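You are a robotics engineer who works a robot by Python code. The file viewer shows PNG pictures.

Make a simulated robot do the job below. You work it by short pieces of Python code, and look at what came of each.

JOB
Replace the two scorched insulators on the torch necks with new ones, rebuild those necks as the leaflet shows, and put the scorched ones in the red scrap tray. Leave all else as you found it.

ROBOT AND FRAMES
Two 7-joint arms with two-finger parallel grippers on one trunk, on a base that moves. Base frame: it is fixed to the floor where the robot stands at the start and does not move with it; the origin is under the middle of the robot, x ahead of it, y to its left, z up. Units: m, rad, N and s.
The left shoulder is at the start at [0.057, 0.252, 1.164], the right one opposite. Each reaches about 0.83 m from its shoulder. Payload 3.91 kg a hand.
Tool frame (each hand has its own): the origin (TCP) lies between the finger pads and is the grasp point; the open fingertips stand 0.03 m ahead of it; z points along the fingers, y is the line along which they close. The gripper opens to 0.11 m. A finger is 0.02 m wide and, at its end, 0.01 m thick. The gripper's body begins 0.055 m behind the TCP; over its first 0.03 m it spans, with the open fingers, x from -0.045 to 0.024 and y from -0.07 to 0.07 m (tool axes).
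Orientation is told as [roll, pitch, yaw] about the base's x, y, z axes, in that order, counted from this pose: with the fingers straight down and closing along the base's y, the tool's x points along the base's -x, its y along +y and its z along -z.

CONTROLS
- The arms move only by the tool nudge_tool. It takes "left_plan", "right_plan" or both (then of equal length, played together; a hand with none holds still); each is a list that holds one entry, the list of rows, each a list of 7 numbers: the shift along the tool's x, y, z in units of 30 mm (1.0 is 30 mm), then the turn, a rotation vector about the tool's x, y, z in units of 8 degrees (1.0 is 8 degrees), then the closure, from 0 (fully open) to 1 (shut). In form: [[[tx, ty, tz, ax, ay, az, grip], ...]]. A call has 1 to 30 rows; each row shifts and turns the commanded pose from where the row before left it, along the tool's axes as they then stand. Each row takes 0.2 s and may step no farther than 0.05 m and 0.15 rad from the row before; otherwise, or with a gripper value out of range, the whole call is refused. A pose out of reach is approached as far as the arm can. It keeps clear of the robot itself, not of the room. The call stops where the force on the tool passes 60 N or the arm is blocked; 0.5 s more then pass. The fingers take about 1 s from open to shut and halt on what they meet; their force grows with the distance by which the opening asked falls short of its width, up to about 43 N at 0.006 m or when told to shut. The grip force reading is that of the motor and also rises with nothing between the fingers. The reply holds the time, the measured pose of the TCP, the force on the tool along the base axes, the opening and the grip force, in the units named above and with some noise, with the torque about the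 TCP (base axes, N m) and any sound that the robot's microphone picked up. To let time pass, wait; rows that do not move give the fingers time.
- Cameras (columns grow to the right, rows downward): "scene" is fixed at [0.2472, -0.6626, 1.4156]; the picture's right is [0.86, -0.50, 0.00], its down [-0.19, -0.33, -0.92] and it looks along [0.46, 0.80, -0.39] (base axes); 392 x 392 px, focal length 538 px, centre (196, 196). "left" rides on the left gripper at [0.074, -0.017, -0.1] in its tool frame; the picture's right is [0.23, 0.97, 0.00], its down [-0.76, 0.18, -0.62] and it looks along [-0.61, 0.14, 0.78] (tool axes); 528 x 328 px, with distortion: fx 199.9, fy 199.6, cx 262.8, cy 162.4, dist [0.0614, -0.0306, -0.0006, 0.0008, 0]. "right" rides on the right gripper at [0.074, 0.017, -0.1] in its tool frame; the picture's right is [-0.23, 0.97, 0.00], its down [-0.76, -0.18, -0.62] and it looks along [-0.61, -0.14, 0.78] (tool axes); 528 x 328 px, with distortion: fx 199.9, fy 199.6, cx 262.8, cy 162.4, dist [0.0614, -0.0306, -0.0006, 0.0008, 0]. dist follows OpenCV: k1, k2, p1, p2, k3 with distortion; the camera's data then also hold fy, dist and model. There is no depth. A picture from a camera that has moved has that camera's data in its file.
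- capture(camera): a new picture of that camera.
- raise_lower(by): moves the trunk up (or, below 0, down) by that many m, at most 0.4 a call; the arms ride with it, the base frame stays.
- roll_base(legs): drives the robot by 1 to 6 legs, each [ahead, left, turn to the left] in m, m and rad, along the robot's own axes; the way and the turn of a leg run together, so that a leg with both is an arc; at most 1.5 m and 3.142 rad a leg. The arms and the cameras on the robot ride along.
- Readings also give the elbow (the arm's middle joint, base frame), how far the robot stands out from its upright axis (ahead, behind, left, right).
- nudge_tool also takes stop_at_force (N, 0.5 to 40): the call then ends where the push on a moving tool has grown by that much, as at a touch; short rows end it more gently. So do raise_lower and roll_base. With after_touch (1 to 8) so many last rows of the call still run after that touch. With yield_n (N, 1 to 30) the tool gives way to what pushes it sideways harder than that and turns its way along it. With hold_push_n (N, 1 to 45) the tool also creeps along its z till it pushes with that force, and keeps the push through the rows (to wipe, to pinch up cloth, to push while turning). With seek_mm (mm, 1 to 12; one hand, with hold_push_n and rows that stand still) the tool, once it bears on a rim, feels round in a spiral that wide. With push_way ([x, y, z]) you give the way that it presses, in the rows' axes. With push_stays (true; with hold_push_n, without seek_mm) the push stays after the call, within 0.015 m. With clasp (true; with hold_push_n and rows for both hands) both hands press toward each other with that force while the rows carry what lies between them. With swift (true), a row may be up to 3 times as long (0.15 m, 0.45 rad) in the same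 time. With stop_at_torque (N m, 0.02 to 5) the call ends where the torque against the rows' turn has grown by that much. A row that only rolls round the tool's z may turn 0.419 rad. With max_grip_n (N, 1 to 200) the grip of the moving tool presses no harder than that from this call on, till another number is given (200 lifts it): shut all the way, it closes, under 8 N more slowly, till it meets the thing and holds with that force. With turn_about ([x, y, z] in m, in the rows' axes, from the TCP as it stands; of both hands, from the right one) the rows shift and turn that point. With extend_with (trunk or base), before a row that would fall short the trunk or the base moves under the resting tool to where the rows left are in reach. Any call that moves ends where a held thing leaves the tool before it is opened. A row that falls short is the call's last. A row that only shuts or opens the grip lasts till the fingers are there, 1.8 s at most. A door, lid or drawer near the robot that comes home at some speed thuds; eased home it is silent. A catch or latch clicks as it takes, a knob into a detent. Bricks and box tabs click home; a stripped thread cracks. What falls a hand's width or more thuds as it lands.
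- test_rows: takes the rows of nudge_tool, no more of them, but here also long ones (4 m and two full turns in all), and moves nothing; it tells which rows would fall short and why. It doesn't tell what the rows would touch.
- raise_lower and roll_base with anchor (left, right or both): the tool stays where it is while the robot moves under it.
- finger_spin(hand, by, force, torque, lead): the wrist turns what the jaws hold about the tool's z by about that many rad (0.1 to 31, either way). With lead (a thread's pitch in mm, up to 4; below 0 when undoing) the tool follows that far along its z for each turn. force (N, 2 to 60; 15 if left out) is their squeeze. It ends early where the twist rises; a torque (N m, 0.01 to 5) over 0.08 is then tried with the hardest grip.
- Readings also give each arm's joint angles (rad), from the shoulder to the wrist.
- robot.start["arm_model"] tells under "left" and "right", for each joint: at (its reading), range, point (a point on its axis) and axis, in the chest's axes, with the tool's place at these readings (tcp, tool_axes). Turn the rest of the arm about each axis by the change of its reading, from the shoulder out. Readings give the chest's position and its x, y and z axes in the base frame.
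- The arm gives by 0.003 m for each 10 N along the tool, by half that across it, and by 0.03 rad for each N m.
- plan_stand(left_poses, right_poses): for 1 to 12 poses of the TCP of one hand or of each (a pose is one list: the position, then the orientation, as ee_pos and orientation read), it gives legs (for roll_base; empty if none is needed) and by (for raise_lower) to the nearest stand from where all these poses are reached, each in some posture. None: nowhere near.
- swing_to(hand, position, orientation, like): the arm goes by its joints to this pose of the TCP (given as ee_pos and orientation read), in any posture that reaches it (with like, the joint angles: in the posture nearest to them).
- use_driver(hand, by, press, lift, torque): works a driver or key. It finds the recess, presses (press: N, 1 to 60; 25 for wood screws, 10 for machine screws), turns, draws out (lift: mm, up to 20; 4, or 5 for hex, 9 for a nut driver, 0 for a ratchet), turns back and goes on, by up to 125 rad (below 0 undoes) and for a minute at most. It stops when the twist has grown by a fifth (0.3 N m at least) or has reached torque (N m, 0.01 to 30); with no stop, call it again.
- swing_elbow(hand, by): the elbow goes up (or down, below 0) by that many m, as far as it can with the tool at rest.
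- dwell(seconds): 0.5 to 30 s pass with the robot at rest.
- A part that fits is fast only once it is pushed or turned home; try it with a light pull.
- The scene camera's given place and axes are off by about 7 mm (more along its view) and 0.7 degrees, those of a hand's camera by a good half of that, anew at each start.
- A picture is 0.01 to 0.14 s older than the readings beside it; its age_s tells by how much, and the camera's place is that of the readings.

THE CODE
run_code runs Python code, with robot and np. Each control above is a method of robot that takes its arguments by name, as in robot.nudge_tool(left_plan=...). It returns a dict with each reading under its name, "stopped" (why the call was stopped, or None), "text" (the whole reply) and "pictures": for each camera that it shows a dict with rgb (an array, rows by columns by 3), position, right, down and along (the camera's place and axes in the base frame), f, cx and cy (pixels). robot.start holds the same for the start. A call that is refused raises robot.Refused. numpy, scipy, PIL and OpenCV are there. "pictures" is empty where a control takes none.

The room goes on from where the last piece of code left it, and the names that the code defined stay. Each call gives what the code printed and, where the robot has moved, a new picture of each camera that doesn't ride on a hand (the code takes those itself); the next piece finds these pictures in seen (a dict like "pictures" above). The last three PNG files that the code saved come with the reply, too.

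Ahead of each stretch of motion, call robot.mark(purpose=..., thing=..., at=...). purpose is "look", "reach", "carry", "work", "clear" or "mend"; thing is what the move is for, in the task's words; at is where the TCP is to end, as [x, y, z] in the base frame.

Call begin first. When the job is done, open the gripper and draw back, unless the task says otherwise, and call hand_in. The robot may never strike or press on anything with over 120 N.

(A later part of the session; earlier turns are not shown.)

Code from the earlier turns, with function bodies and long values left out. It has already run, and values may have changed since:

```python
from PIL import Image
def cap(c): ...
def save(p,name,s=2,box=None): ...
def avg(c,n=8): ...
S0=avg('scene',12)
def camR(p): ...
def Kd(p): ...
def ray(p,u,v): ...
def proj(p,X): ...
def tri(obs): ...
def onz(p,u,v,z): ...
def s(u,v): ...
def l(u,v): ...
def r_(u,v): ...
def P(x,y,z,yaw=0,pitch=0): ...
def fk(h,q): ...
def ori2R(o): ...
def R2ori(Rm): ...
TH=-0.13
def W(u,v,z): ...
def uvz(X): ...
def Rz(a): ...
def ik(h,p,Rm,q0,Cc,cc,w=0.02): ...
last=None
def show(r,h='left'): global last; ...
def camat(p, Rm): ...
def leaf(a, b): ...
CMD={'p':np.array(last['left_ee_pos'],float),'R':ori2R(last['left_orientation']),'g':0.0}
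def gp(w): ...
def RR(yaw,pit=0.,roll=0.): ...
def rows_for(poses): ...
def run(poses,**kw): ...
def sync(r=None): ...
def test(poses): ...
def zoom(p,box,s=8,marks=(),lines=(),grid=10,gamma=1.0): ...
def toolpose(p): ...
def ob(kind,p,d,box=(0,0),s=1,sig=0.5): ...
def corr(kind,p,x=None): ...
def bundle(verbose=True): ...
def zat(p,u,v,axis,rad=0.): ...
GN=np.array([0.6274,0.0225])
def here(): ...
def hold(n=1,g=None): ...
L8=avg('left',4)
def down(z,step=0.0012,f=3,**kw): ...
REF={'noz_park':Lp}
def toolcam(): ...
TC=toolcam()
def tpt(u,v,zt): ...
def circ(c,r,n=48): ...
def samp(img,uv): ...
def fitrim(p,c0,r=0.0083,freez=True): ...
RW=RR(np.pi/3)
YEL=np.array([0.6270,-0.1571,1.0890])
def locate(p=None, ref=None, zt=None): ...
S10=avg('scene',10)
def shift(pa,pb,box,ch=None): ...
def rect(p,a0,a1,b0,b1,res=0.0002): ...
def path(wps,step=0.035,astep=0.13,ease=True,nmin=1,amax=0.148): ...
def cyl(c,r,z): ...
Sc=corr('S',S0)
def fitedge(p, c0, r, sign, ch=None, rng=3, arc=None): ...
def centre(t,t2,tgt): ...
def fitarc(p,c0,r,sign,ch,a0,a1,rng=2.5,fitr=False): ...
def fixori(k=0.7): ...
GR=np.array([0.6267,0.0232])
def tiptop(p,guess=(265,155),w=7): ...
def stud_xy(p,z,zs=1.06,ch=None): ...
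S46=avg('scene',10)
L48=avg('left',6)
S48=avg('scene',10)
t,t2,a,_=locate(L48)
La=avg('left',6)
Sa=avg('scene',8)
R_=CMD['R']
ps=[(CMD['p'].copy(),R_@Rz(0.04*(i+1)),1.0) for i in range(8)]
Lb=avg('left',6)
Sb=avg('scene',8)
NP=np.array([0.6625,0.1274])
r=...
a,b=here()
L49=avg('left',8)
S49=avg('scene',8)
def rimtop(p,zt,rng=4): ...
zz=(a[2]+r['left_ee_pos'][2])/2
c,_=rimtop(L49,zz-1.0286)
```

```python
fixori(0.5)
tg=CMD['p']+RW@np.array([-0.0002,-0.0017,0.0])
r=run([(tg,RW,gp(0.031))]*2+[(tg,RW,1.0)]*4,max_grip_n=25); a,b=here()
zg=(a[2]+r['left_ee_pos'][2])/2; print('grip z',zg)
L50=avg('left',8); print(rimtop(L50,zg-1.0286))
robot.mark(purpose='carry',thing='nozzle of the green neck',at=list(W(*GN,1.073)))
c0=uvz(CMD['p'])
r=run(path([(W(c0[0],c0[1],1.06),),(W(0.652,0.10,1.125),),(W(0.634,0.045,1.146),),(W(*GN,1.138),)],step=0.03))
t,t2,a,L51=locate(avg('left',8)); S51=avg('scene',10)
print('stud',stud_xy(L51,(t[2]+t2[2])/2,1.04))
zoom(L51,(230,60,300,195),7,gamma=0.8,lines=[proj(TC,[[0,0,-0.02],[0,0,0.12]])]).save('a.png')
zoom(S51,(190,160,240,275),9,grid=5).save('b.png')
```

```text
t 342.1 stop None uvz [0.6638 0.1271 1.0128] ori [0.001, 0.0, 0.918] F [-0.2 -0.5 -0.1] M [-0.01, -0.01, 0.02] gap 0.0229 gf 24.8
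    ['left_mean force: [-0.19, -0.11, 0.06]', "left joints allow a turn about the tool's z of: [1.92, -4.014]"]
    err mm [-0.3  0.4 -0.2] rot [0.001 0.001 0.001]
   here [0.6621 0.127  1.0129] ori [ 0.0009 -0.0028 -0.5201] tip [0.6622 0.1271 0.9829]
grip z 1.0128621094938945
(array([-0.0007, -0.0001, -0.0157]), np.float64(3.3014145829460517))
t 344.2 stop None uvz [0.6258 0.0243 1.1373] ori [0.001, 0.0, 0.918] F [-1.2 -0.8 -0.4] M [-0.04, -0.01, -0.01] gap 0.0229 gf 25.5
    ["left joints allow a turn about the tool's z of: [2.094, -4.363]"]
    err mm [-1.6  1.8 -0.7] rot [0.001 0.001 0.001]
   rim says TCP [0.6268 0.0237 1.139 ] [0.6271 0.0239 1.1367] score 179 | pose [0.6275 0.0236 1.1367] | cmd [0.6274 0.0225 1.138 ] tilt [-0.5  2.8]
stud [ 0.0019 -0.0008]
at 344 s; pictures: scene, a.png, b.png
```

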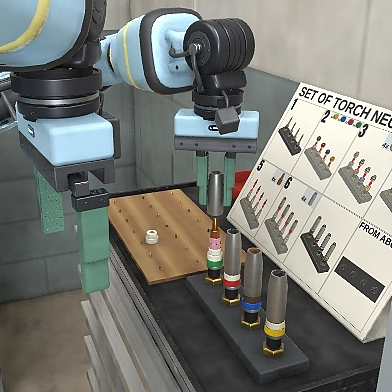

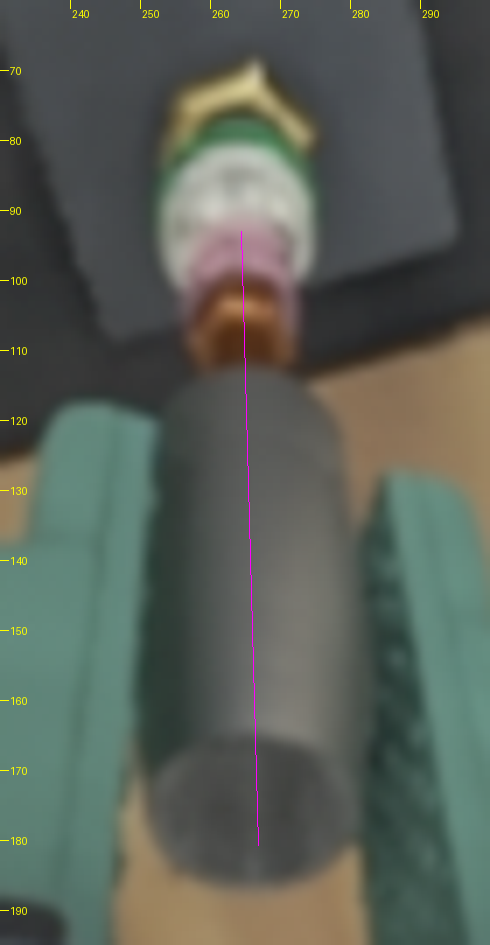

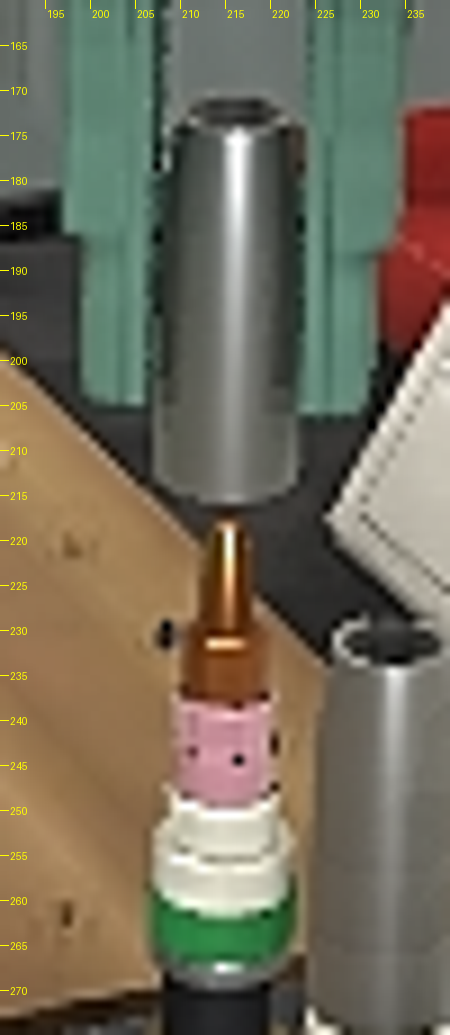

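```python
xy=centre(t,t2,GR-np.array([0.00035,0.0007]))
r=run(path([(W(*xy,1.13),),(W(*xy,1.103),)],step=0.005,ease=False),stop_at_force=5)
t,t2,a,L52=locate(avg('left',8)); S52=avg('scene',10)
print('stud',stud_xy(L52,(t[2]+t2[2])/2,1.04))
zoom(L52,(230,60,300,195),7,gamma=0.8,lines=[proj(TC,[[0,0,-0.02],[0,0,0.12]])]).save('a.png')
zoom(S52,(190,180,240,275),11,grid=5).save('b.png')
```

```text
offset mm [-0.59 -1.29]
t 346.2 stop None uvz [0.627  0.0221 1.1015] ori [0.001, 0.0, 0.918] F [-0.9  0.2 -1. ] M [0.0, -0.02, 0.03] gap 0.0229 gf 25.5
    ["left joints allow a turn about the tool's z of: [2.094, -4.363]"]
    err mm [ 0.2  0.9 -1.5] rot [0.001 0.001 0.001]
   rim says TCP [0.6255 0.0215 1.1026] [0.6253 0.0214 1.1032] score 180 | pose [0.628  0.0218 1.1032] | cmd [0.6268 0.0212 1.103 ] tilt [1.2 2.7]
stud [-0.0012 -0.0004]
at 346 s; pictures: scene, a.png, b.png
```

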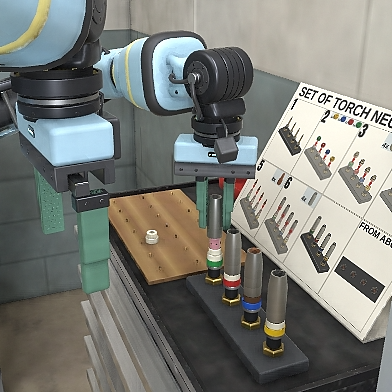

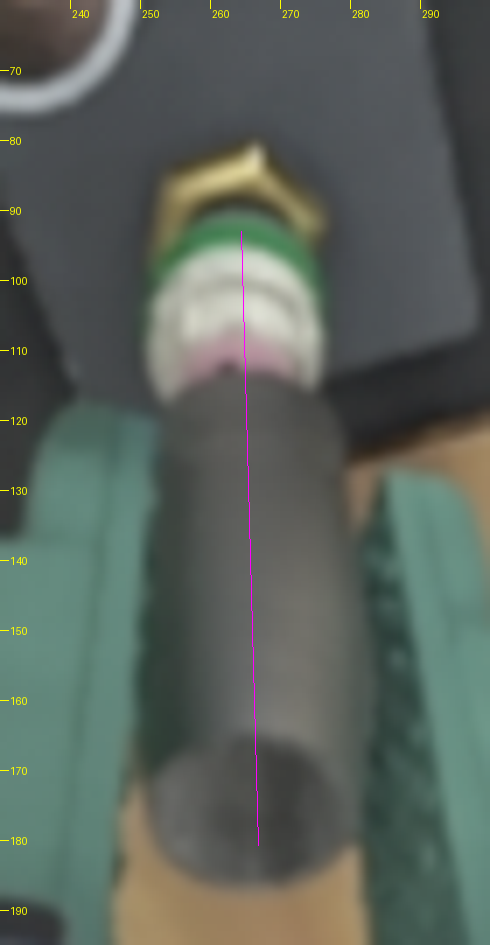

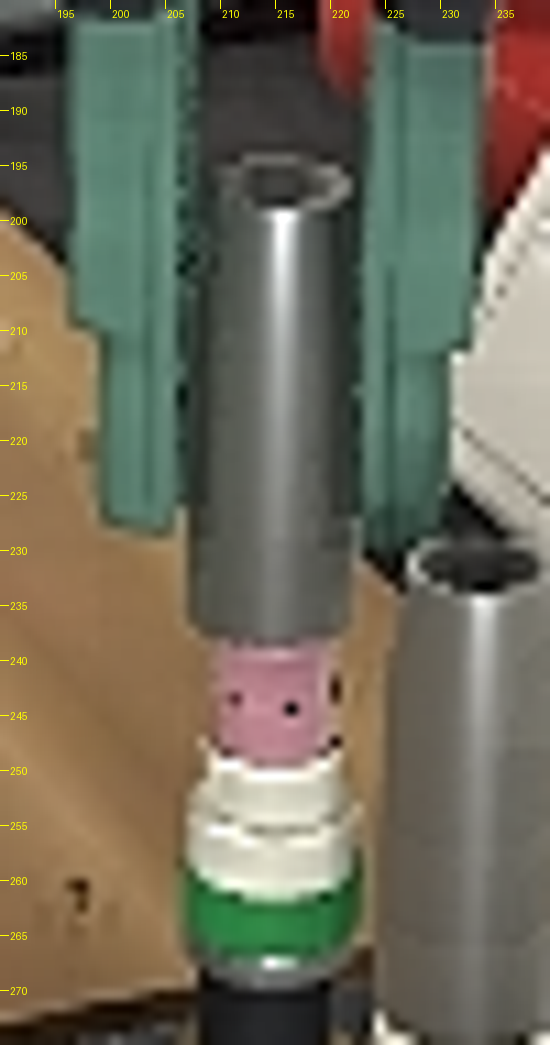

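```python
xy=uvz(CMD['p'])[:2]+[0.0009,0.0007]
robot.mark(purpose='work',thing='nozzle of the green neck',at=list(W(*xy,1.073)))
zs=list(np.arange(1.101,1.0785,-0.003))+list(np.arange(1.078,1.064,-0.0015))
r=run([(W(*xy,z),RW,1.0) for z in zs],stop_at_force=16)
if r['stopped']: CMD['p'][2]=r['left_ee_pos'][2]
t,t2,a,L53=locate(avg('left',8)); S53=avg('scene',10)
print(rimtop(L53,-0.0157))
zoom(L53,(230,60,300,195),7,gamma=0.8).save('a.png')
Image.fromarray(np.hstack([np.array(zoom(p,(195,200,245,295),11,grid=5)) for p in (S0,S53)])).save('b.png')
```

```text
t 350.7 stop stopped in row 18 (left hand): the force on the tool changed by as much as was asked; the commanded pose now lies on the row's line, as far along as the tool got uvz [0.6288 0.0218 1.0722] ori [0.001, 0.0, 0.918] F [-0.1  0.6  0. ] M [0.03, 0.02, -0.01] gap 0.0229 gf 25.0
    ["left joints allow a turn about the tool's z of: [2.094, -4.363]", 'heard: snap', "stopped in row 18 (left hand): the force on the tool changed by as much as was asked; the commanded pose now lies on the row's line, as far along as the tool got"]
    err mm [ 1.1 -0.1  7.7] rot [0.001 0.001 0.001]
   rim says TCP [0.6268 0.0221 1.0728] [0.6268 0.0222 1.0725] score 174 | pose [0.6282 0.0225 1.0725] | cmd [0.6277 0.0219 1.0722] tilt [0.9 2.1]
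(array([ 0.    , -0.0003, -0.0157]), np.float64(2.082323868653775))
at 351 s; pictures: scene, a.png, b.png
```

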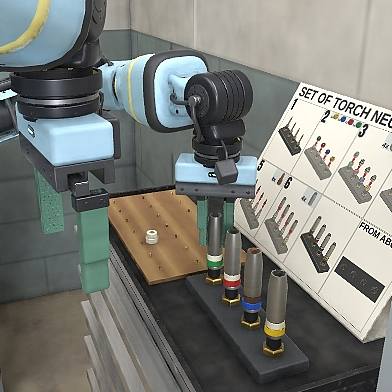

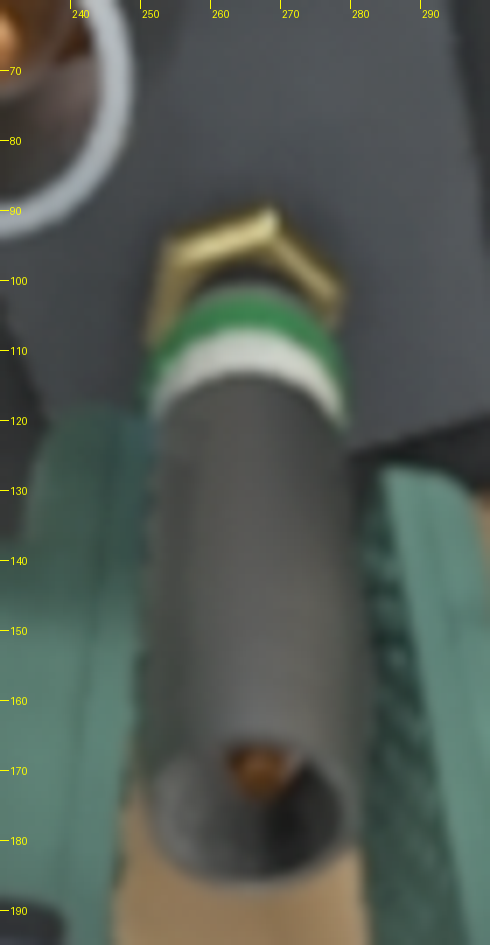

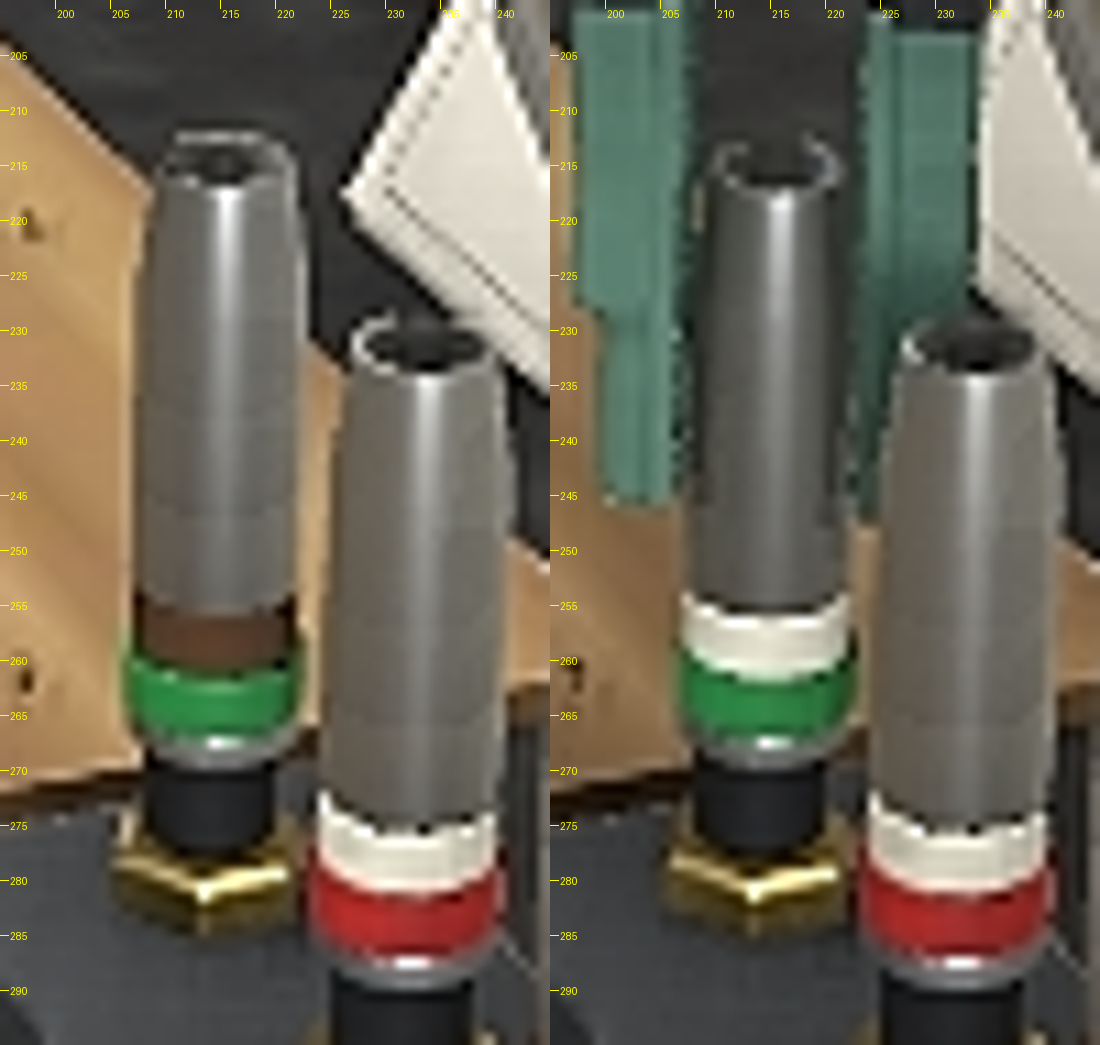

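```python
robot.mark(purpose='clear',thing='nozzle of the green neck',at=list(W(*GN,1.135)))
r=run(hold(1,gp(0.036)))
CMD['p']=W(0.6275,0.0220,1.0725)
BN=np.array([0.6272,-0.0975]); BR=np.array([0.6265,-0.0969])
robot.mark(purpose='reach',thing='nozzle of the blue neck',at=list(W(*BN,1.0725)))
r=run(path([(W(0.6275,0.022,1.12),),(W(0.6275,-0.005,1.14),),(W(0.6275,-0.07,1.14),),(W(*BN,1.122),),(W(*BN,1.0725),)],step=0.025))
t,t2,a,L54=locate(avg('left',8),YEL); S54=avg('scene',10)
BLUE=[-0.7,-0.5,1.2]
print(rimtop(L54,t[2]-1.089), stud_xy(L54,(t[2]+t2[2])/2,1.05,BLUE))
zoom(L54,(180,30,320,195),6,gamma=0.8,lines=[proj(TC,[[0,0,-0.02],[0,0,0.12]])]).save('a.png')
zoom(S54,(195,195,300,345),6).save('b.png')
```

```text
t 351.2 stop None uvz [0.6287 0.0217 1.0723] ori [0.001, 0.0, 0.918] F [ 0.1  0.6 -1.3] M [0.03, 0.0, 0.0] gap 0.0361 gf 0.1
    ['left_mean force: [0.13, 0.07, -0.42]', "left joints allow a turn about the tool's z of: [2.094, -4.363]"]
    err mm [ 1.  -0.2  0.1] rot [0.001 0.001 0.001]
t 353.8 stop None uvz [ 0.6264 -0.0987  1.072 ] ori [0.003, 0.0, 0.918] F [-0.1  0.1 -0.7] M [-0.01, 0.01, 0.01] gap 0.0361 gf 0.0
    ["left joints allow a turn about the tool's z of: [2.094, -3.84]"]
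    err mm [-0.8 -1.2 -0.5] rot [0.002 0.002 0.001]
   rim says TCP [ 0.6259 -0.0983  1.0727] [ 0.6262 -0.0982  1.0717] score 201 | pose [ 0.6275 -0.0992  1.0717] | cmd [ 0.6272 -0.0975  1.0725] tilt [0.2 4.3]
(array([-0.0019,  0.0002, -0.0163]), np.float64(1.2886651716650068)) [-0.0006  0.0002]
at 354 s; pictures: scene, a.png, b.png
```

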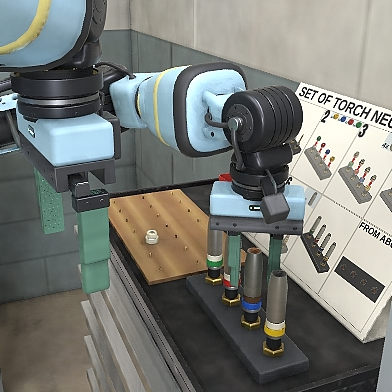

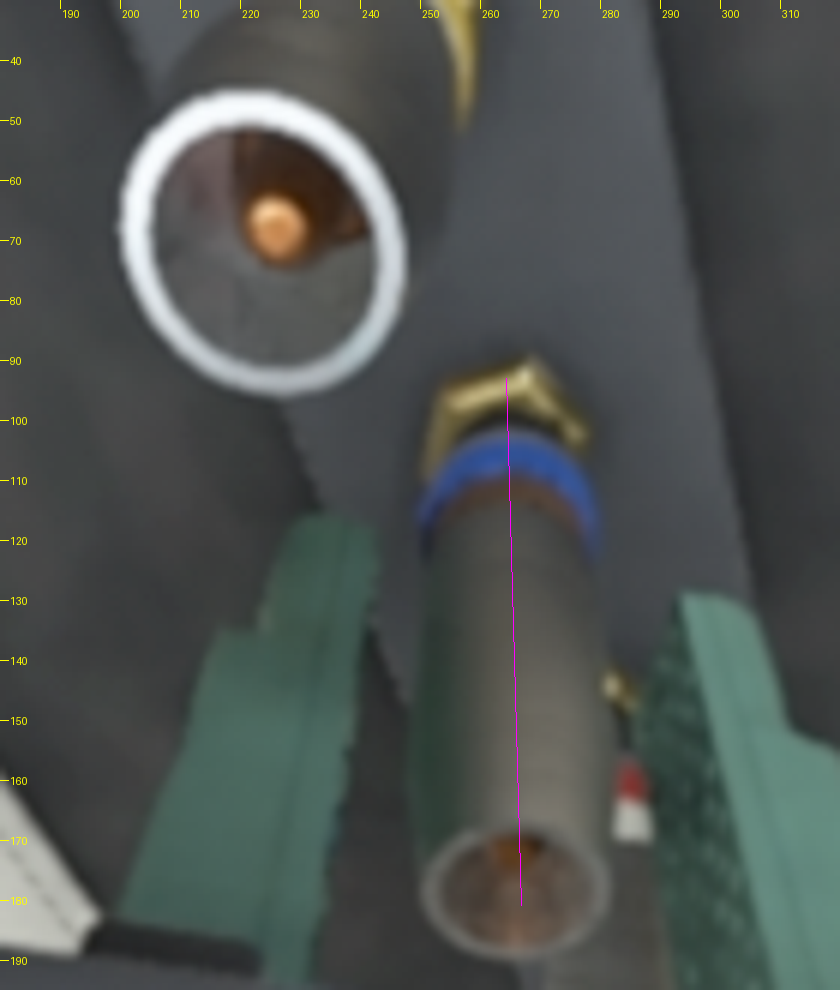

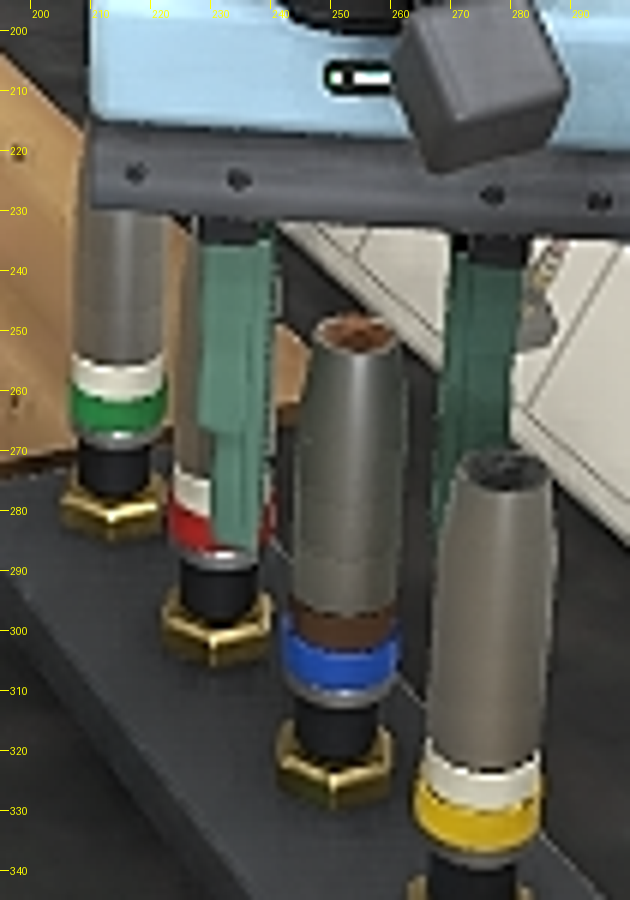

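```python
xy=centre(t,t2,BR+[-0.0001,-0.0003])
r=run([(W(*xy,1.0725),RW,gp(0.030))]+[(W(*xy,1.0725),RW,1.0)]*4,max_grip_n=20)
t,t2,a,L55=locate(avg('left',8),YEL); print(stud_xy(L55,(t[2]+t2[2])/2,1.05,BLUE))
robot.mark(purpose='work',thing='nozzle of the blue neck',at=list(W(*xy,1.148)))
r=run(path([(W(*xy,1.105),)],step=0.005,ease=False),stop_at_force=14)
if not r['stopped']:
    r=run(path([(W(*xy,1.148),)],step=0.02))
L56=avg('left',6); S56=avg('scene',10); zoom(L56,(220,50,320,195),6,gamma=0.8).save('a.png'); zoom(S56,(205,170,300,345),6).save('b.png')
```

```text
offset mm [0.34 1.05]
t 355.6 stop None uvz [ 0.6283 -0.0967  1.0722] ori [0.001, 0.0, 0.918] F [ 0.4 -0.3 -0.8] M [0.03, -0.01, 0.03] gap 0.0231 gf 20.5
    ['left_mean force: [-0.03, -0.03, 0.22]', "left joints allow a turn about the tool's z of: [2.094, -3.84]"]
    err mm [ 0.8 -0.2 -0.3] rot [0.001 0.001 0.001]
   rim says TCP [ 0.6268 -0.0968  1.0723] [ 0.6269 -0.0967  1.0717] score 207 | pose [ 0.6286 -0.0975  1.0717] | cmd [ 0.6275 -0.0965  1.0725] tilt [0.  2.5]
[0.0011 0.0003]
t 357.4 stop None uvz [ 0.6279 -0.0969  1.1057] ori [0.001, 0.0, 0.918] F [-0.6 -1.2 -1. ] M [0.01, 0.01, -0.02] gap 0.0231 gf 21.2
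    ["left joints allow a turn about the tool's z of: [2.094, -4.014]", 'heard: pop']
    err mm [ 0.3 -0.5  0.7] rot [0.001 0.001 0.001]
t 358.7 stop None uvz [ 0.6262 -0.0966  1.1456] ori [0.001, 0.0, 0.918] F [-0.5 -0.6 -0.9] M [0.02, 0.02, -0.03] gap 0.0231 gf 21.1
    ["left joints allow a turn about the tool's z of: [2.094, -4.014]"]
    err mm [-1.3 -0.2 -2.4] rot [0.001 0.001 0.001]
at 359 s; pictures: scene, a.png, b.png
```

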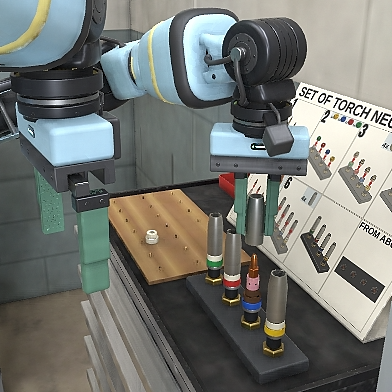

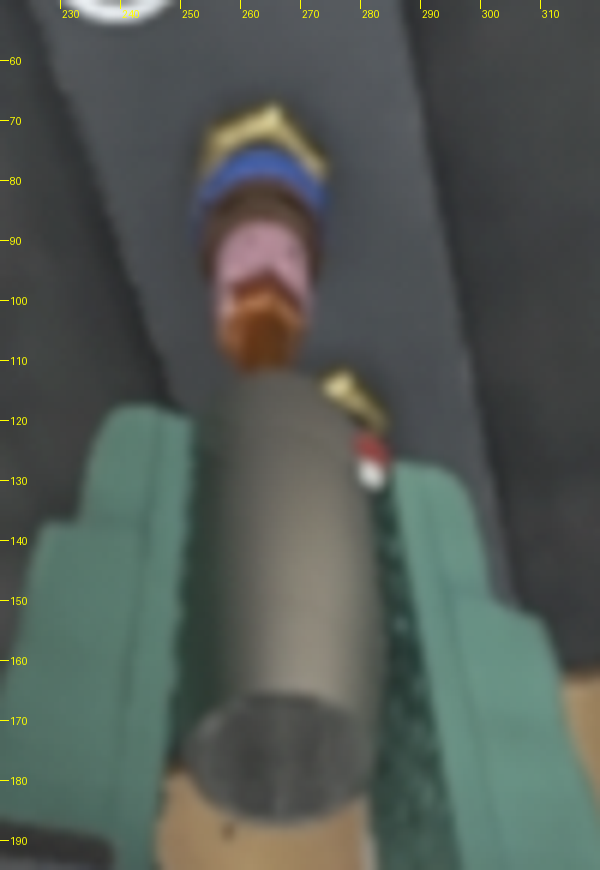

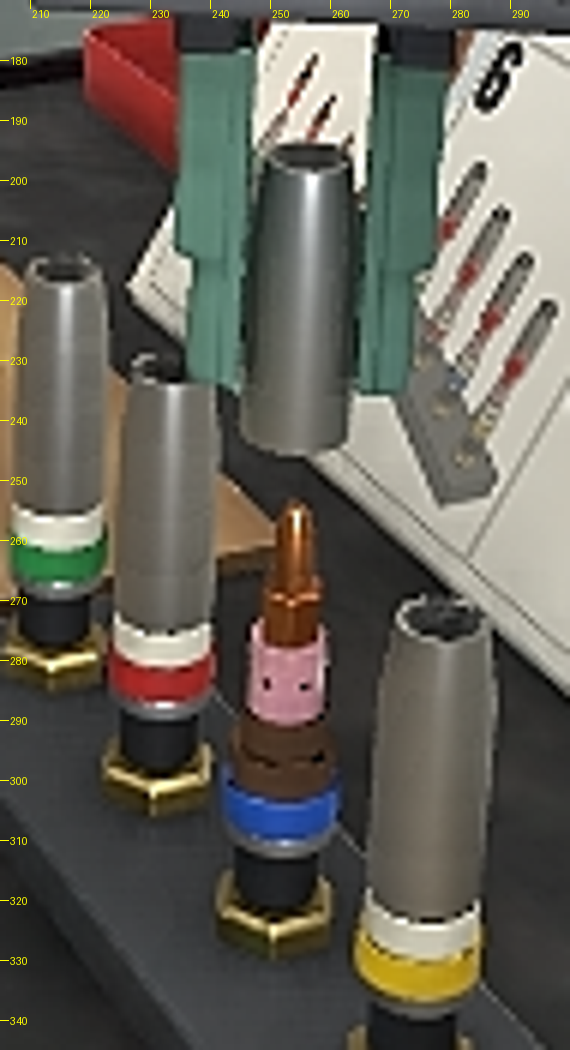

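```python
NP=np.array([0.664,0.130])
robot.mark(purpose='carry',thing='nozzle of the blue neck',at=list(W(*NP,1.012)))
r=run(path([(W(0.642,-0.05,1.153),),(W(0.658,0.05,1.147),),(W(0.664,0.122,1.085),),(W(*NP,1.0165),)],step=0.035))
r=down(1.007,step=0.001); here()
L57=avg('left',6); S57=avg('scene',6); print(rimtop(L57,-0.0168))
zoom(S57,(165,175,245,290),8,lines=[proj(Sc,cyl(NP,0.0115,0.9658))]).save('a.png')
```

```text
t 361.0 stop None uvz [0.6654 0.1309 1.0161] ori [0.001, 0.0, 0.918] F [-0.5  0.1 -0.3] M [-0.01, 0.05, -0.02] gap 0.0231 gf 21.2
    ["left joints allow a turn about the tool's z of: [1.92, -4.014]"]
    err mm [ 1.4  0.9 -0.4] rot [0.001 0.001 0.001]
t 363.1 stop stopped in row 8 (left hand): the force on the tool changed by as much as was asked; the commanded pose now lies on the row's line, as far along as the tool got uvz [0.6655 0.1314 1.0107] ori [0.001, 0.0, 0.918] F [-0.2  0.5  0.6] M [-0.03, 0.0, -0.03] gap 0.0231 gf 21.3
    ["left joints allow a turn about the tool's z of: [1.92, -4.014]", "stopped in row 8 (left hand): the force on the tool changed by as much as was asked; the commanded pose now lies on the row's line, as far along as the tool got"]
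    err mm [1.5 1.4 3.7] rot [0.001 0.001 0.001]
   here [0.6637 0.1293 1.0108] ori [ 0.0004 -0.0023 -0.5202] tip [0.6637 0.1294 0.9808]
(array([-0.0001, -0.    , -0.0168]), np.float64(3.4276434510338736))
at 363 s; pictures: scene, a.png
```

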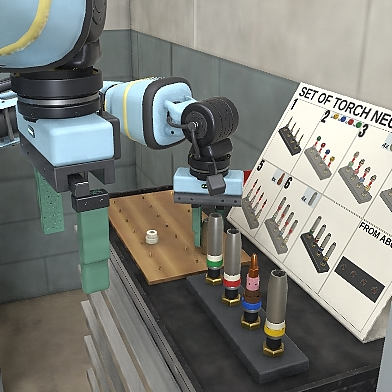

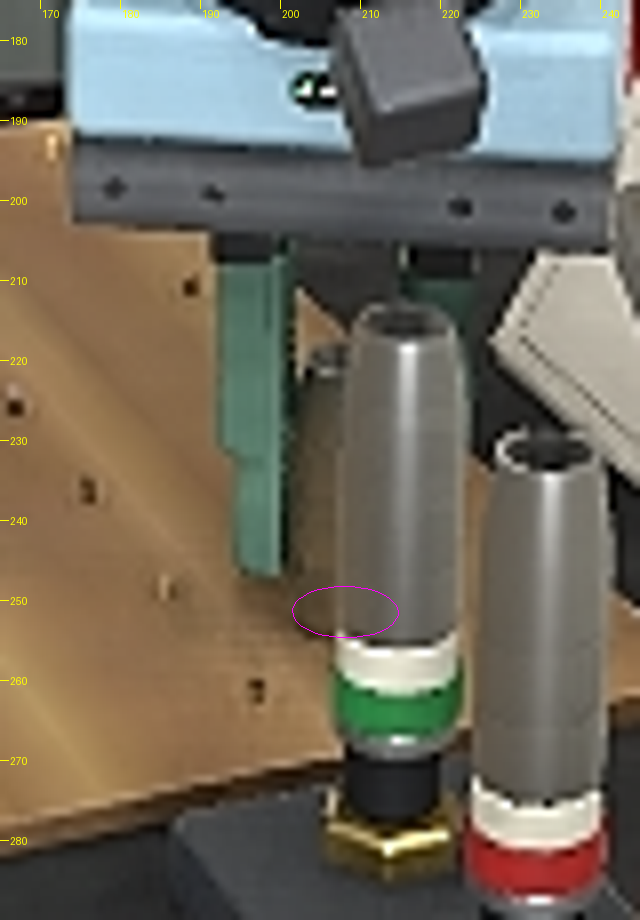

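```python
robot.mark(purpose='clear',thing='nozzle of the blue neck',at=list(W(*NP,1.07)))
r=run(hold(1,gp(0.036))); REF['noz_park2']=avg('left',6)
BN=np.array([0.6272,-0.0968])
robot.mark(purpose='reach',thing='contact tip of the blue neck',at=list(W(*BN,1.088)))
r=run(path([(W(*NP,1.07),),(W(0.657,0.07,1.132),),(W(0.635,-0.06,1.14),None,gp(0.026)),(W(*BN,1.122),None,gp(0.022)),(W(*BN,1.088),)],step=0.033))
print(r['left_joint angles'])
t,t2,a,L58=locate(avg('left',8),YEL); S58=avg('scene',10)
print(stud_xy(L58,(t[2]+t2[2])/2,1.06,BLUE),tpt(*tiptop(L58,(265,153)),t[2]-1.0832))
zoom(L58,(235,85,300,170),11,gamma=0.8,lines=[proj(TC,[[0,0,-0.02],[0,0,0.12]])]).save('a.png')
zoom(S58,(230,240,280,315),12,grid=5).save('b.png')
```

```text
t 363.7 stop None uvz [0.6655 0.1315 1.0106] ori [0.001, 0.0, 0.918] F [-0.8 -1.1  0.5] M [-0.03, 0.03, 0.0] gap 0.0363 gf 0.0
    ['left_mean force: [-0.23, 0.02, 0.04]', "left joints allow a turn about the tool's z of: [1.92, -4.014]"]
    err mm [ 1.5  1.5 -0.1] rot [0.001 0.001 0.001]
t 366.9 stop None uvz [ 0.6275 -0.0964  1.0897] ori [-0.001, -0.006, 0.92] F [ 0.6 -0.5  0.1] M [-0.02, 0.02, 0.02] gap 0.0217 gf 0.1
    ["left joints allow a turn about the tool's z of: [2.094, -4.014]"]
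    err mm [0.3 0.4 1.7] rot [ 0.004 -0.004  0.003]
[2.258, -0.089, -1.564, 1.164, -1.328, 1.662, -0.838]
   rim says TCP [ 0.6268 -0.0959  1.0896] [ 0.6271 -0.0956  1.0879] score 209 | pose [ 0.6276 -0.0957  1.0879] | cmd [ 0.6272 -0.0968  1.088 ] tilt [0.8 6.9]
[ 0.0025 -0.0002] [ 0.0023 -0.0008  0.0064]
at 367 s; pictures: scene, a.png, b.png
```

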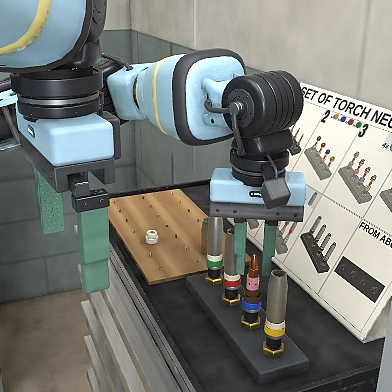

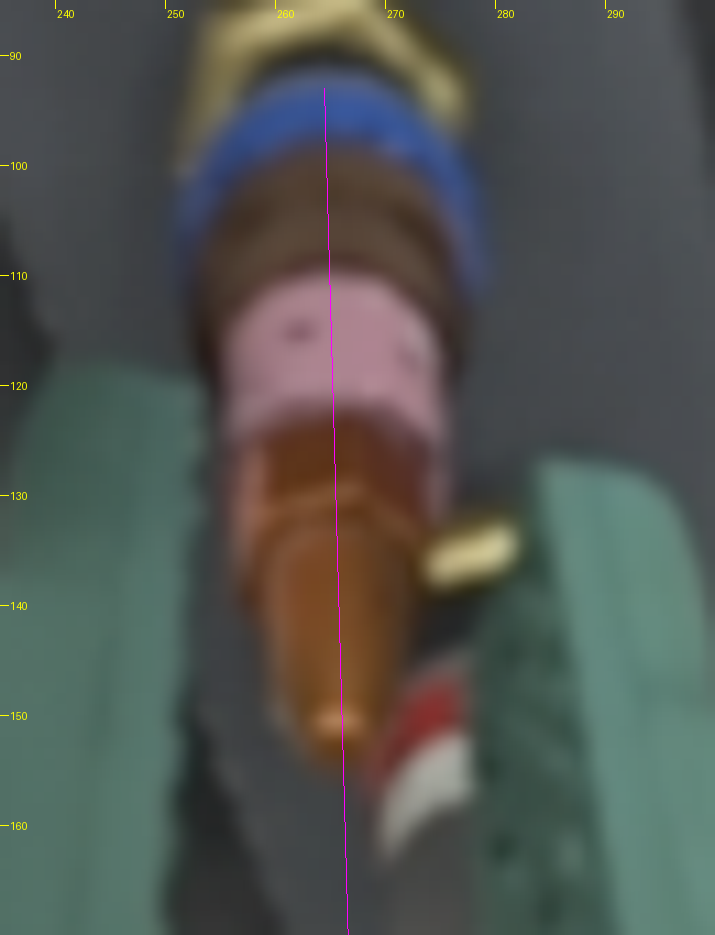

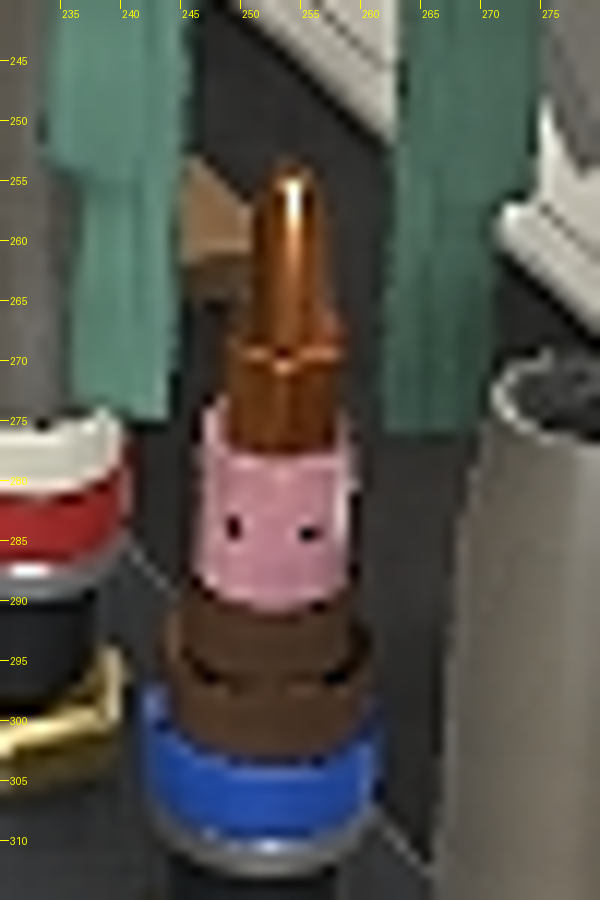

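```python
fixori(0.4)
tg=CMD['p']+RW@np.array([0.0012,-0.0004,0.0016])
r=run([(tg,RW,gp(0.022))]+[(tg,RW,1.0)]*4,max_grip_n=40)
t,t2,a,L59=locate(avg('left',8),YEL); S59=avg('scene',10)
print(stud_xy(L59,(t[2]+t2[2])/2,1.06,BLUE),tpt(*tiptop(L59,(265,153)),t[2]-1.0832))
def roll(ang,g,first=(0.2,),mx=0.39):
    # pure turn about the tool's z; ang>0 is clockwise seen from above
    s_=np.sign(ang); rest=abs(ang)-sum(first)-0.2; n=int(np.ceil(rest/mx)); st=list(first)+[rest/n]*n+[0.2]
    return [(CMD['p'].copy(),CMD['R']@Rz(s_*x),g) for x in np.cumsum(st)]
robot.mark(purpose='work',thing='contact tip of the blue neck',at=list(CMD['p']+[0,0,0.004]))
r=run(roll(-3.45,1.0,first=(0.08,0.15,0.25))); print(r['left_joint angles'])
L60=avg('left',6); S60=avg('scene',10)
Image.fromarray(np.hstack([np.array(zoom(p,(245,100,290,165),12,gamma=0.7)) for p in (L59,L60)])).save('a.png')
Image.fromarray(np.hstack([np.array(zoom(p,(238,243,270,305),14,grid=5)) for p in (S59,S60)])).save('b.png')
```

```text
t 368.2 stop None uvz [ 0.6271 -0.098   1.0875] ori [0.0, 0.002, 0.921] F [ 0.5 -0.1  0.2] M [0.02, -0.02, 0.05] gap 0.0122 gf 42.5
    ['left_mean force: [0.39, -0.78, 0.4]', "left joints allow a turn about the tool's z of: [2.094, -4.014]"]
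    err mm [0.2 0.  1.1] rot [-0.002  0.001  0.004]
   rim says TCP [ 0.6266 -0.097   1.0876] [ 0.6267 -0.0969  1.0871] score 209 | pose [ 0.6273 -0.0968  1.0871] | cmd [ 0.6269 -0.098   1.0864] tilt [-2.9 -1.7]
[0.0009 0.0002] [ 0.0014 -0.0007  0.0044]
t 371.1 stop None uvz [ 0.6269 -0.0986  1.0879] ori [0.001, 0.0, -1.907] F [0.9 2.1 3.7] M [0.03, 0.01, -0.03] gap 0.012 gf 42.8
    ["left joints allow a turn about the tool's z of: [5.585, -0.524]"]
    err mm [-0.1 -0.5  1.5] rot [-0.    -0.001  0.009]
[2.442, -0.117, -1.84, 1.164, -1.042, 1.475, 2.545]
at 371 s; pictures: scene, a.png, b.png
```

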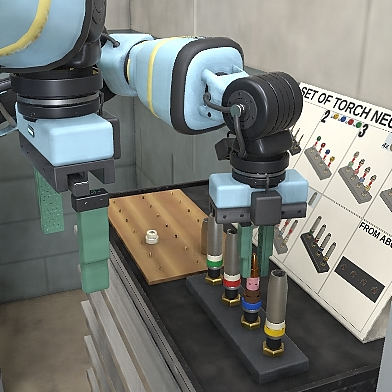

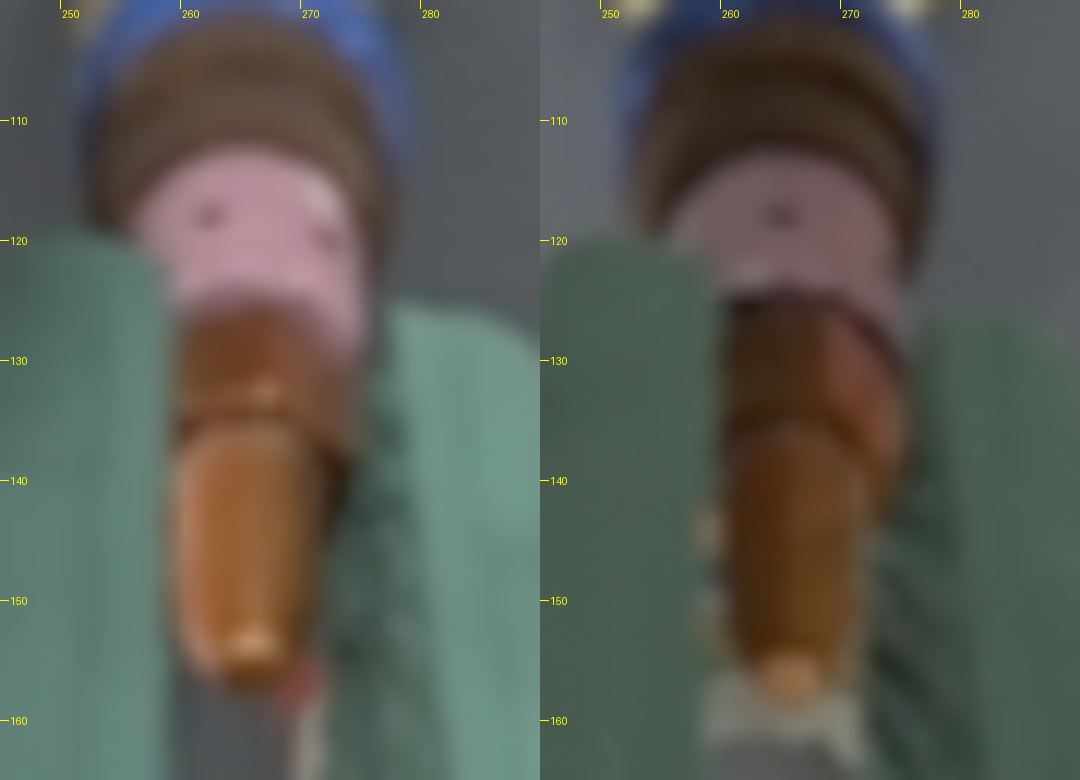

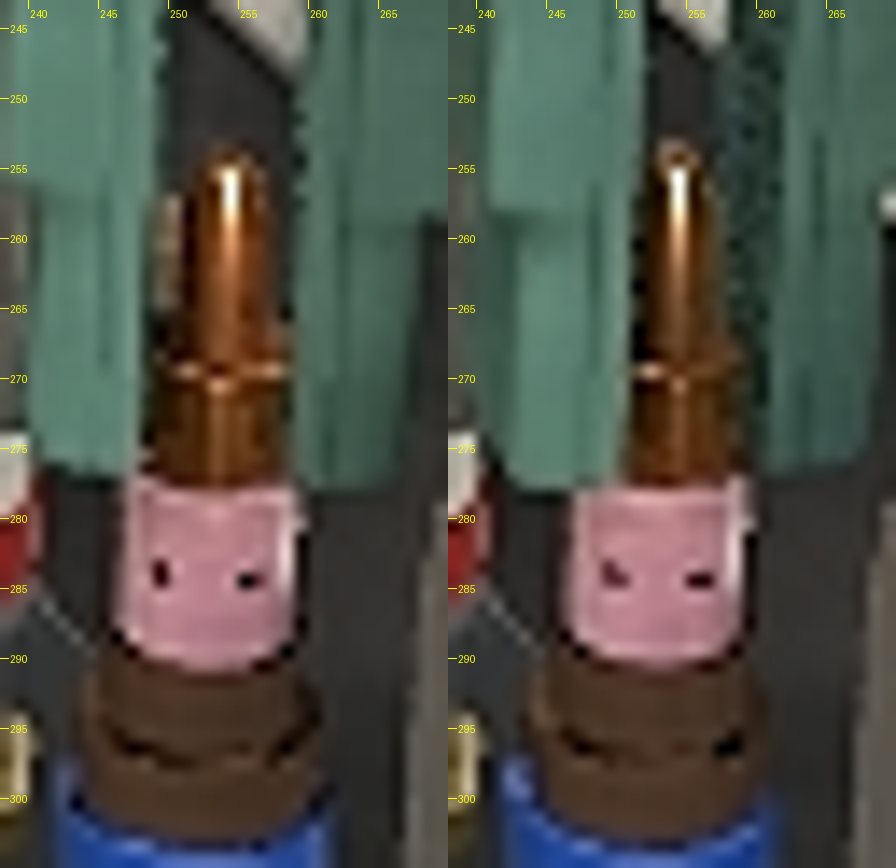

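```python
def back(ang,dz,g=gp(0.021)):
    # open, then turn back without the part, shifting by dz at the start
    ps=hold(1,g); p=CMD['p']+[0,0,dz]; s_=np.sign(ang)
    rest=abs(ang)-0.14-0.2; n=int(np.ceil(rest/0.40)); st=[0.14]+[rest/n]*n+[0.2]
    return ps+[(p.copy(),CMD['R']@Rz(s_*x),g) for x in np.cumsum(st)]
ok=True
for k in range(4):
    r=run(back(5.2,0.0011 if k==0 else 0.00083))
    if r['stopped']: ok=False;break
    r=run(hold(2,1.0)+roll(-5.2,1.0),max_grip_n=20); print('   j',r['left_joint angles'])
    if r['stopped'] or np.linalg.norm(r['left_wrist_force'])>14: ok=False;break
L61=avg('left',6); S61=avg('scene',10)
Image.fromarray(np.hstack([np.array(zoom(p,(245,100,290,165),12,gamma=0.7)) for p in (L60,L61)])).save('a.png')
Image.fromarray(np.hstack([np.array(zoom(p,(238,243,270,305),14,grid=5)) for p in (S59,S61)])).save('b.png')
```

```text
t 375.4 stop None uvz [ 0.6268 -0.0978  1.0884] ori [-0.002, -0.001, -0.835] F [-0.2 -1.3 -0.7] M [0.02, 0.03, 0.02] gap 0.0208 gf 0.0
    ["left joints allow a turn about the tool's z of: [0.349, -5.76]"]
    err mm [-0.2  0.3  0.9] rot [-0.002  0.001 -0.002]
t 379.7 stop None uvz [ 0.627  -0.0978  1.0888] ori [-0.001, 0.001, -1.917] F [1.1 1.  0.8] M [0.01, -0.04, -0.02] gap 0.0131 gf 18.4
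    ["left joints allow a turn about the tool's z of: [5.585, -0.524]"]
    err mm [0.  0.2 1.3] rot [ 0.001  0.001 -0.001]
   j [2.442, -0.113, -1.824, 1.161, -1.049, 1.489, 2.539]
t 383.4 stop None uvz [ 0.6281 -0.0982  1.0891] ori [0.001, 0.0, -0.832] F [ 0.6 -0.2 -0.2] M [-0.02, -0.02, 0.02] gap 0.021 gf 0.1
    ["left joints allow a turn about the tool's z of: [0.349, -5.76]"]
    err mm [ 1.2 -0.2  0.8] rot [ 0.001 -0.001  0.001]
t 387.7 stop None uvz [ 0.6278 -0.0975  1.0884] ori [-0.004, -0.002, -1.915] F [0.3 1.1 1.5] M [-0.04, -0.05, -0.03] gap 0.0124 gf 17.9
    ["left joints allow a turn about the tool's z of: [5.585, -0.524]"]
    err mm [0.9 0.5 0.1] rot [-0.001  0.004  0.001]
   j [2.442, -0.115, -1.836, 1.161, -1.038, 1.478, 2.534]
t 391.5 stop None uvz [ 0.6262 -0.099   1.0886] ori [-0.004, -0.002, -0.83] F [-0.  -0.6 -0.3] M [-0.04, 0.02, -0.03] gap 0.0215 gf 0.1
    ["left joints allow a turn about the tool's z of: [0.349, -5.76]"]
    err mm [-0.7 -0.9 -0.6] rot [-0.004  0.002  0.003]
t 396.2 stop None uvz [ 0.6284 -0.0974  1.0885] ori [0.003, -0.005, -1.918] F [-1.4  1.4 -0.4] M [-0.03, 0.0, 0.01] gap 0.0122 gf 20.6
    ["left joints allow a turn about the tool's z of: [5.585, -0.524]"]
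    err mm [ 1.5  0.7 -0.7] rot [-0.006 -0.001 -0.002]
   j [2.416, -0.108, -1.801, 1.166, -1.08, 1.494, 2.548]
t 400.7 stop None uvz [ 0.6274 -0.0982  1.0899] ori [-0.001, 0.002, -0.83] F [-0.9 -0.1  1.2] M [-0.03, 0.03, 0.0] gap 0.0214 gf 0.1
    ["left joints allow a turn about the tool's z of: [0.349, -5.76]"]
    err mm [ 0.5 -0.2 -0.1] rot [0.001 0.002 0.003]
t 405.1 stop None uvz [ 0.6271 -0.0984  1.0901] ori [-0.002, 0.002, -1.91] F [0.9 1.3 1.3] M [-0.04, 0.02, 0.01] gap 0.0132 gf 18.3
    ["left joints allow a turn about the tool's z of: [5.585, -0.524]"]
    err mm [ 0.1 -0.4  0.1] rot [0.003 0.001 0.006]
   j [2.435, -0.113, -1.817, 1.159, -1.059, 1.494, 2.548]
at 405 s; pictures: scene, a.png, b.png
```

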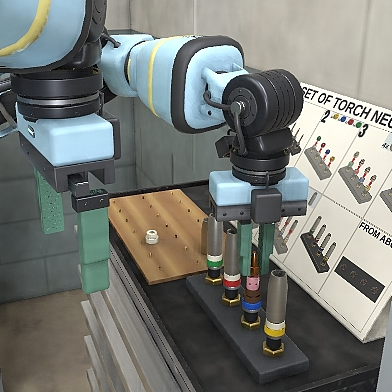

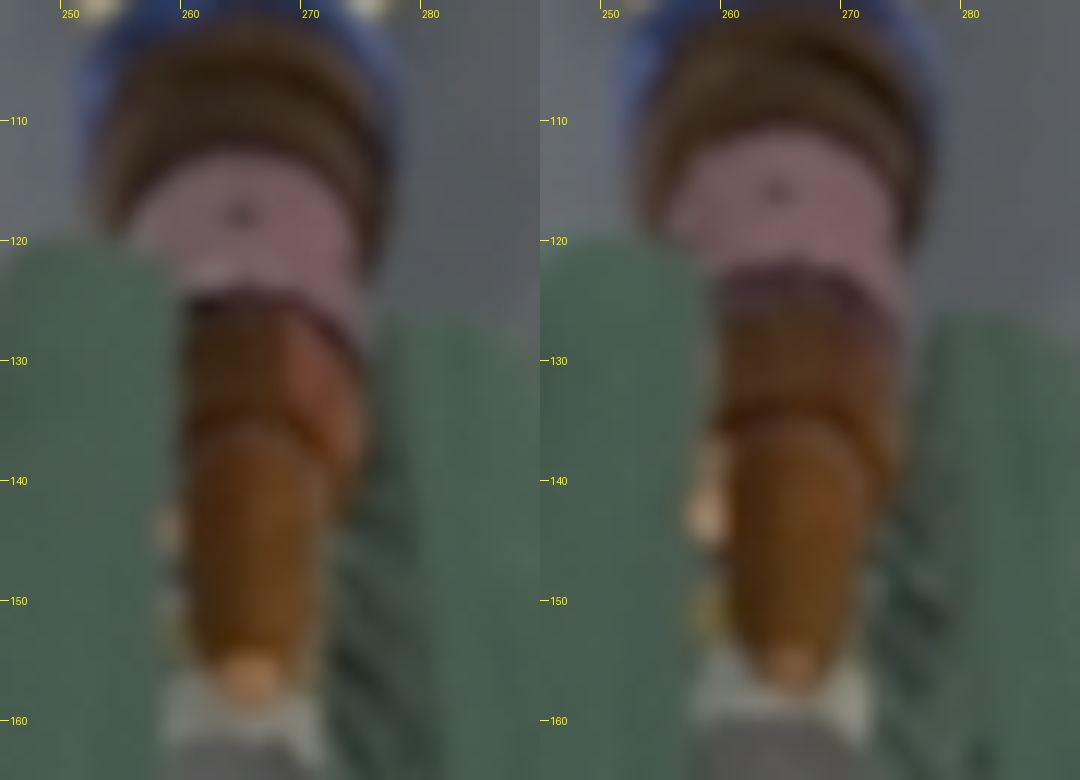

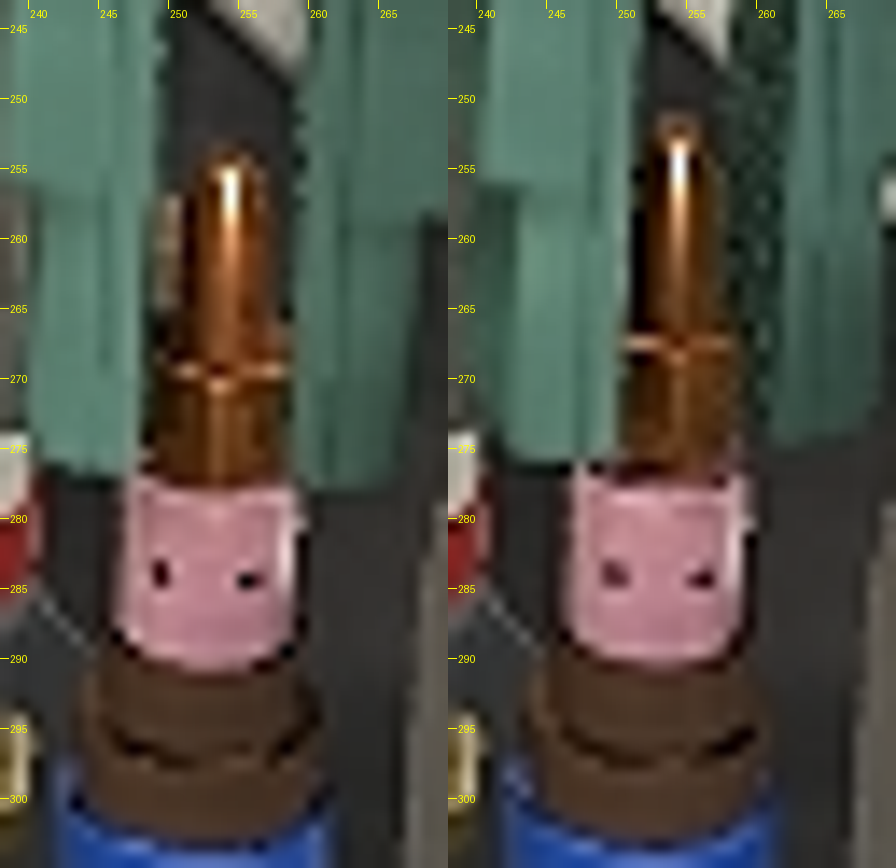

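```python
p0=CMD['p'].copy()
r=run([(p0+[0,0,z],CMD['R'],1.0) for z in (0.0015,0.003,0.005,0.008,0.012)],stop_at_force=6)
if r['stopped']: CMD['p'][2]=r['left_ee_pos'][2]
L62=avg('left',6); S62=avg('scene',10)
zoom(L62,(245,100,290,165),12,gamma=0.7).save('a.png')
zoom(S62,(238,233,270,305),12,grid=5).save('b.png')
```

```text
t 406.4 stop stopped in row 4 (left hand): the force on the tool changed by as much as was asked; the commanded pose now lies on the row's line, as far along as the tool got uvz [ 0.6271 -0.0984  1.0901] ori [-0.001, 0.003, -1.911] F [-1.3 -0.7 -0.9] M [0.0, 0.03, 0.01] gap 0.0132 gf 18.6
    ["left joints allow a turn about the tool's z of: [5.585, -0.524]", "stopped in row 4 (left hand): the force on the tool changed by as much as was asked; the commanded pose now lies on the row's line, as far along as the tool got"]
    err mm [  0.1  -0.4 -11.9] rot [ 0.003 -0.     0.005]
at 406 s; pictures: scene, a.png, b.png
```

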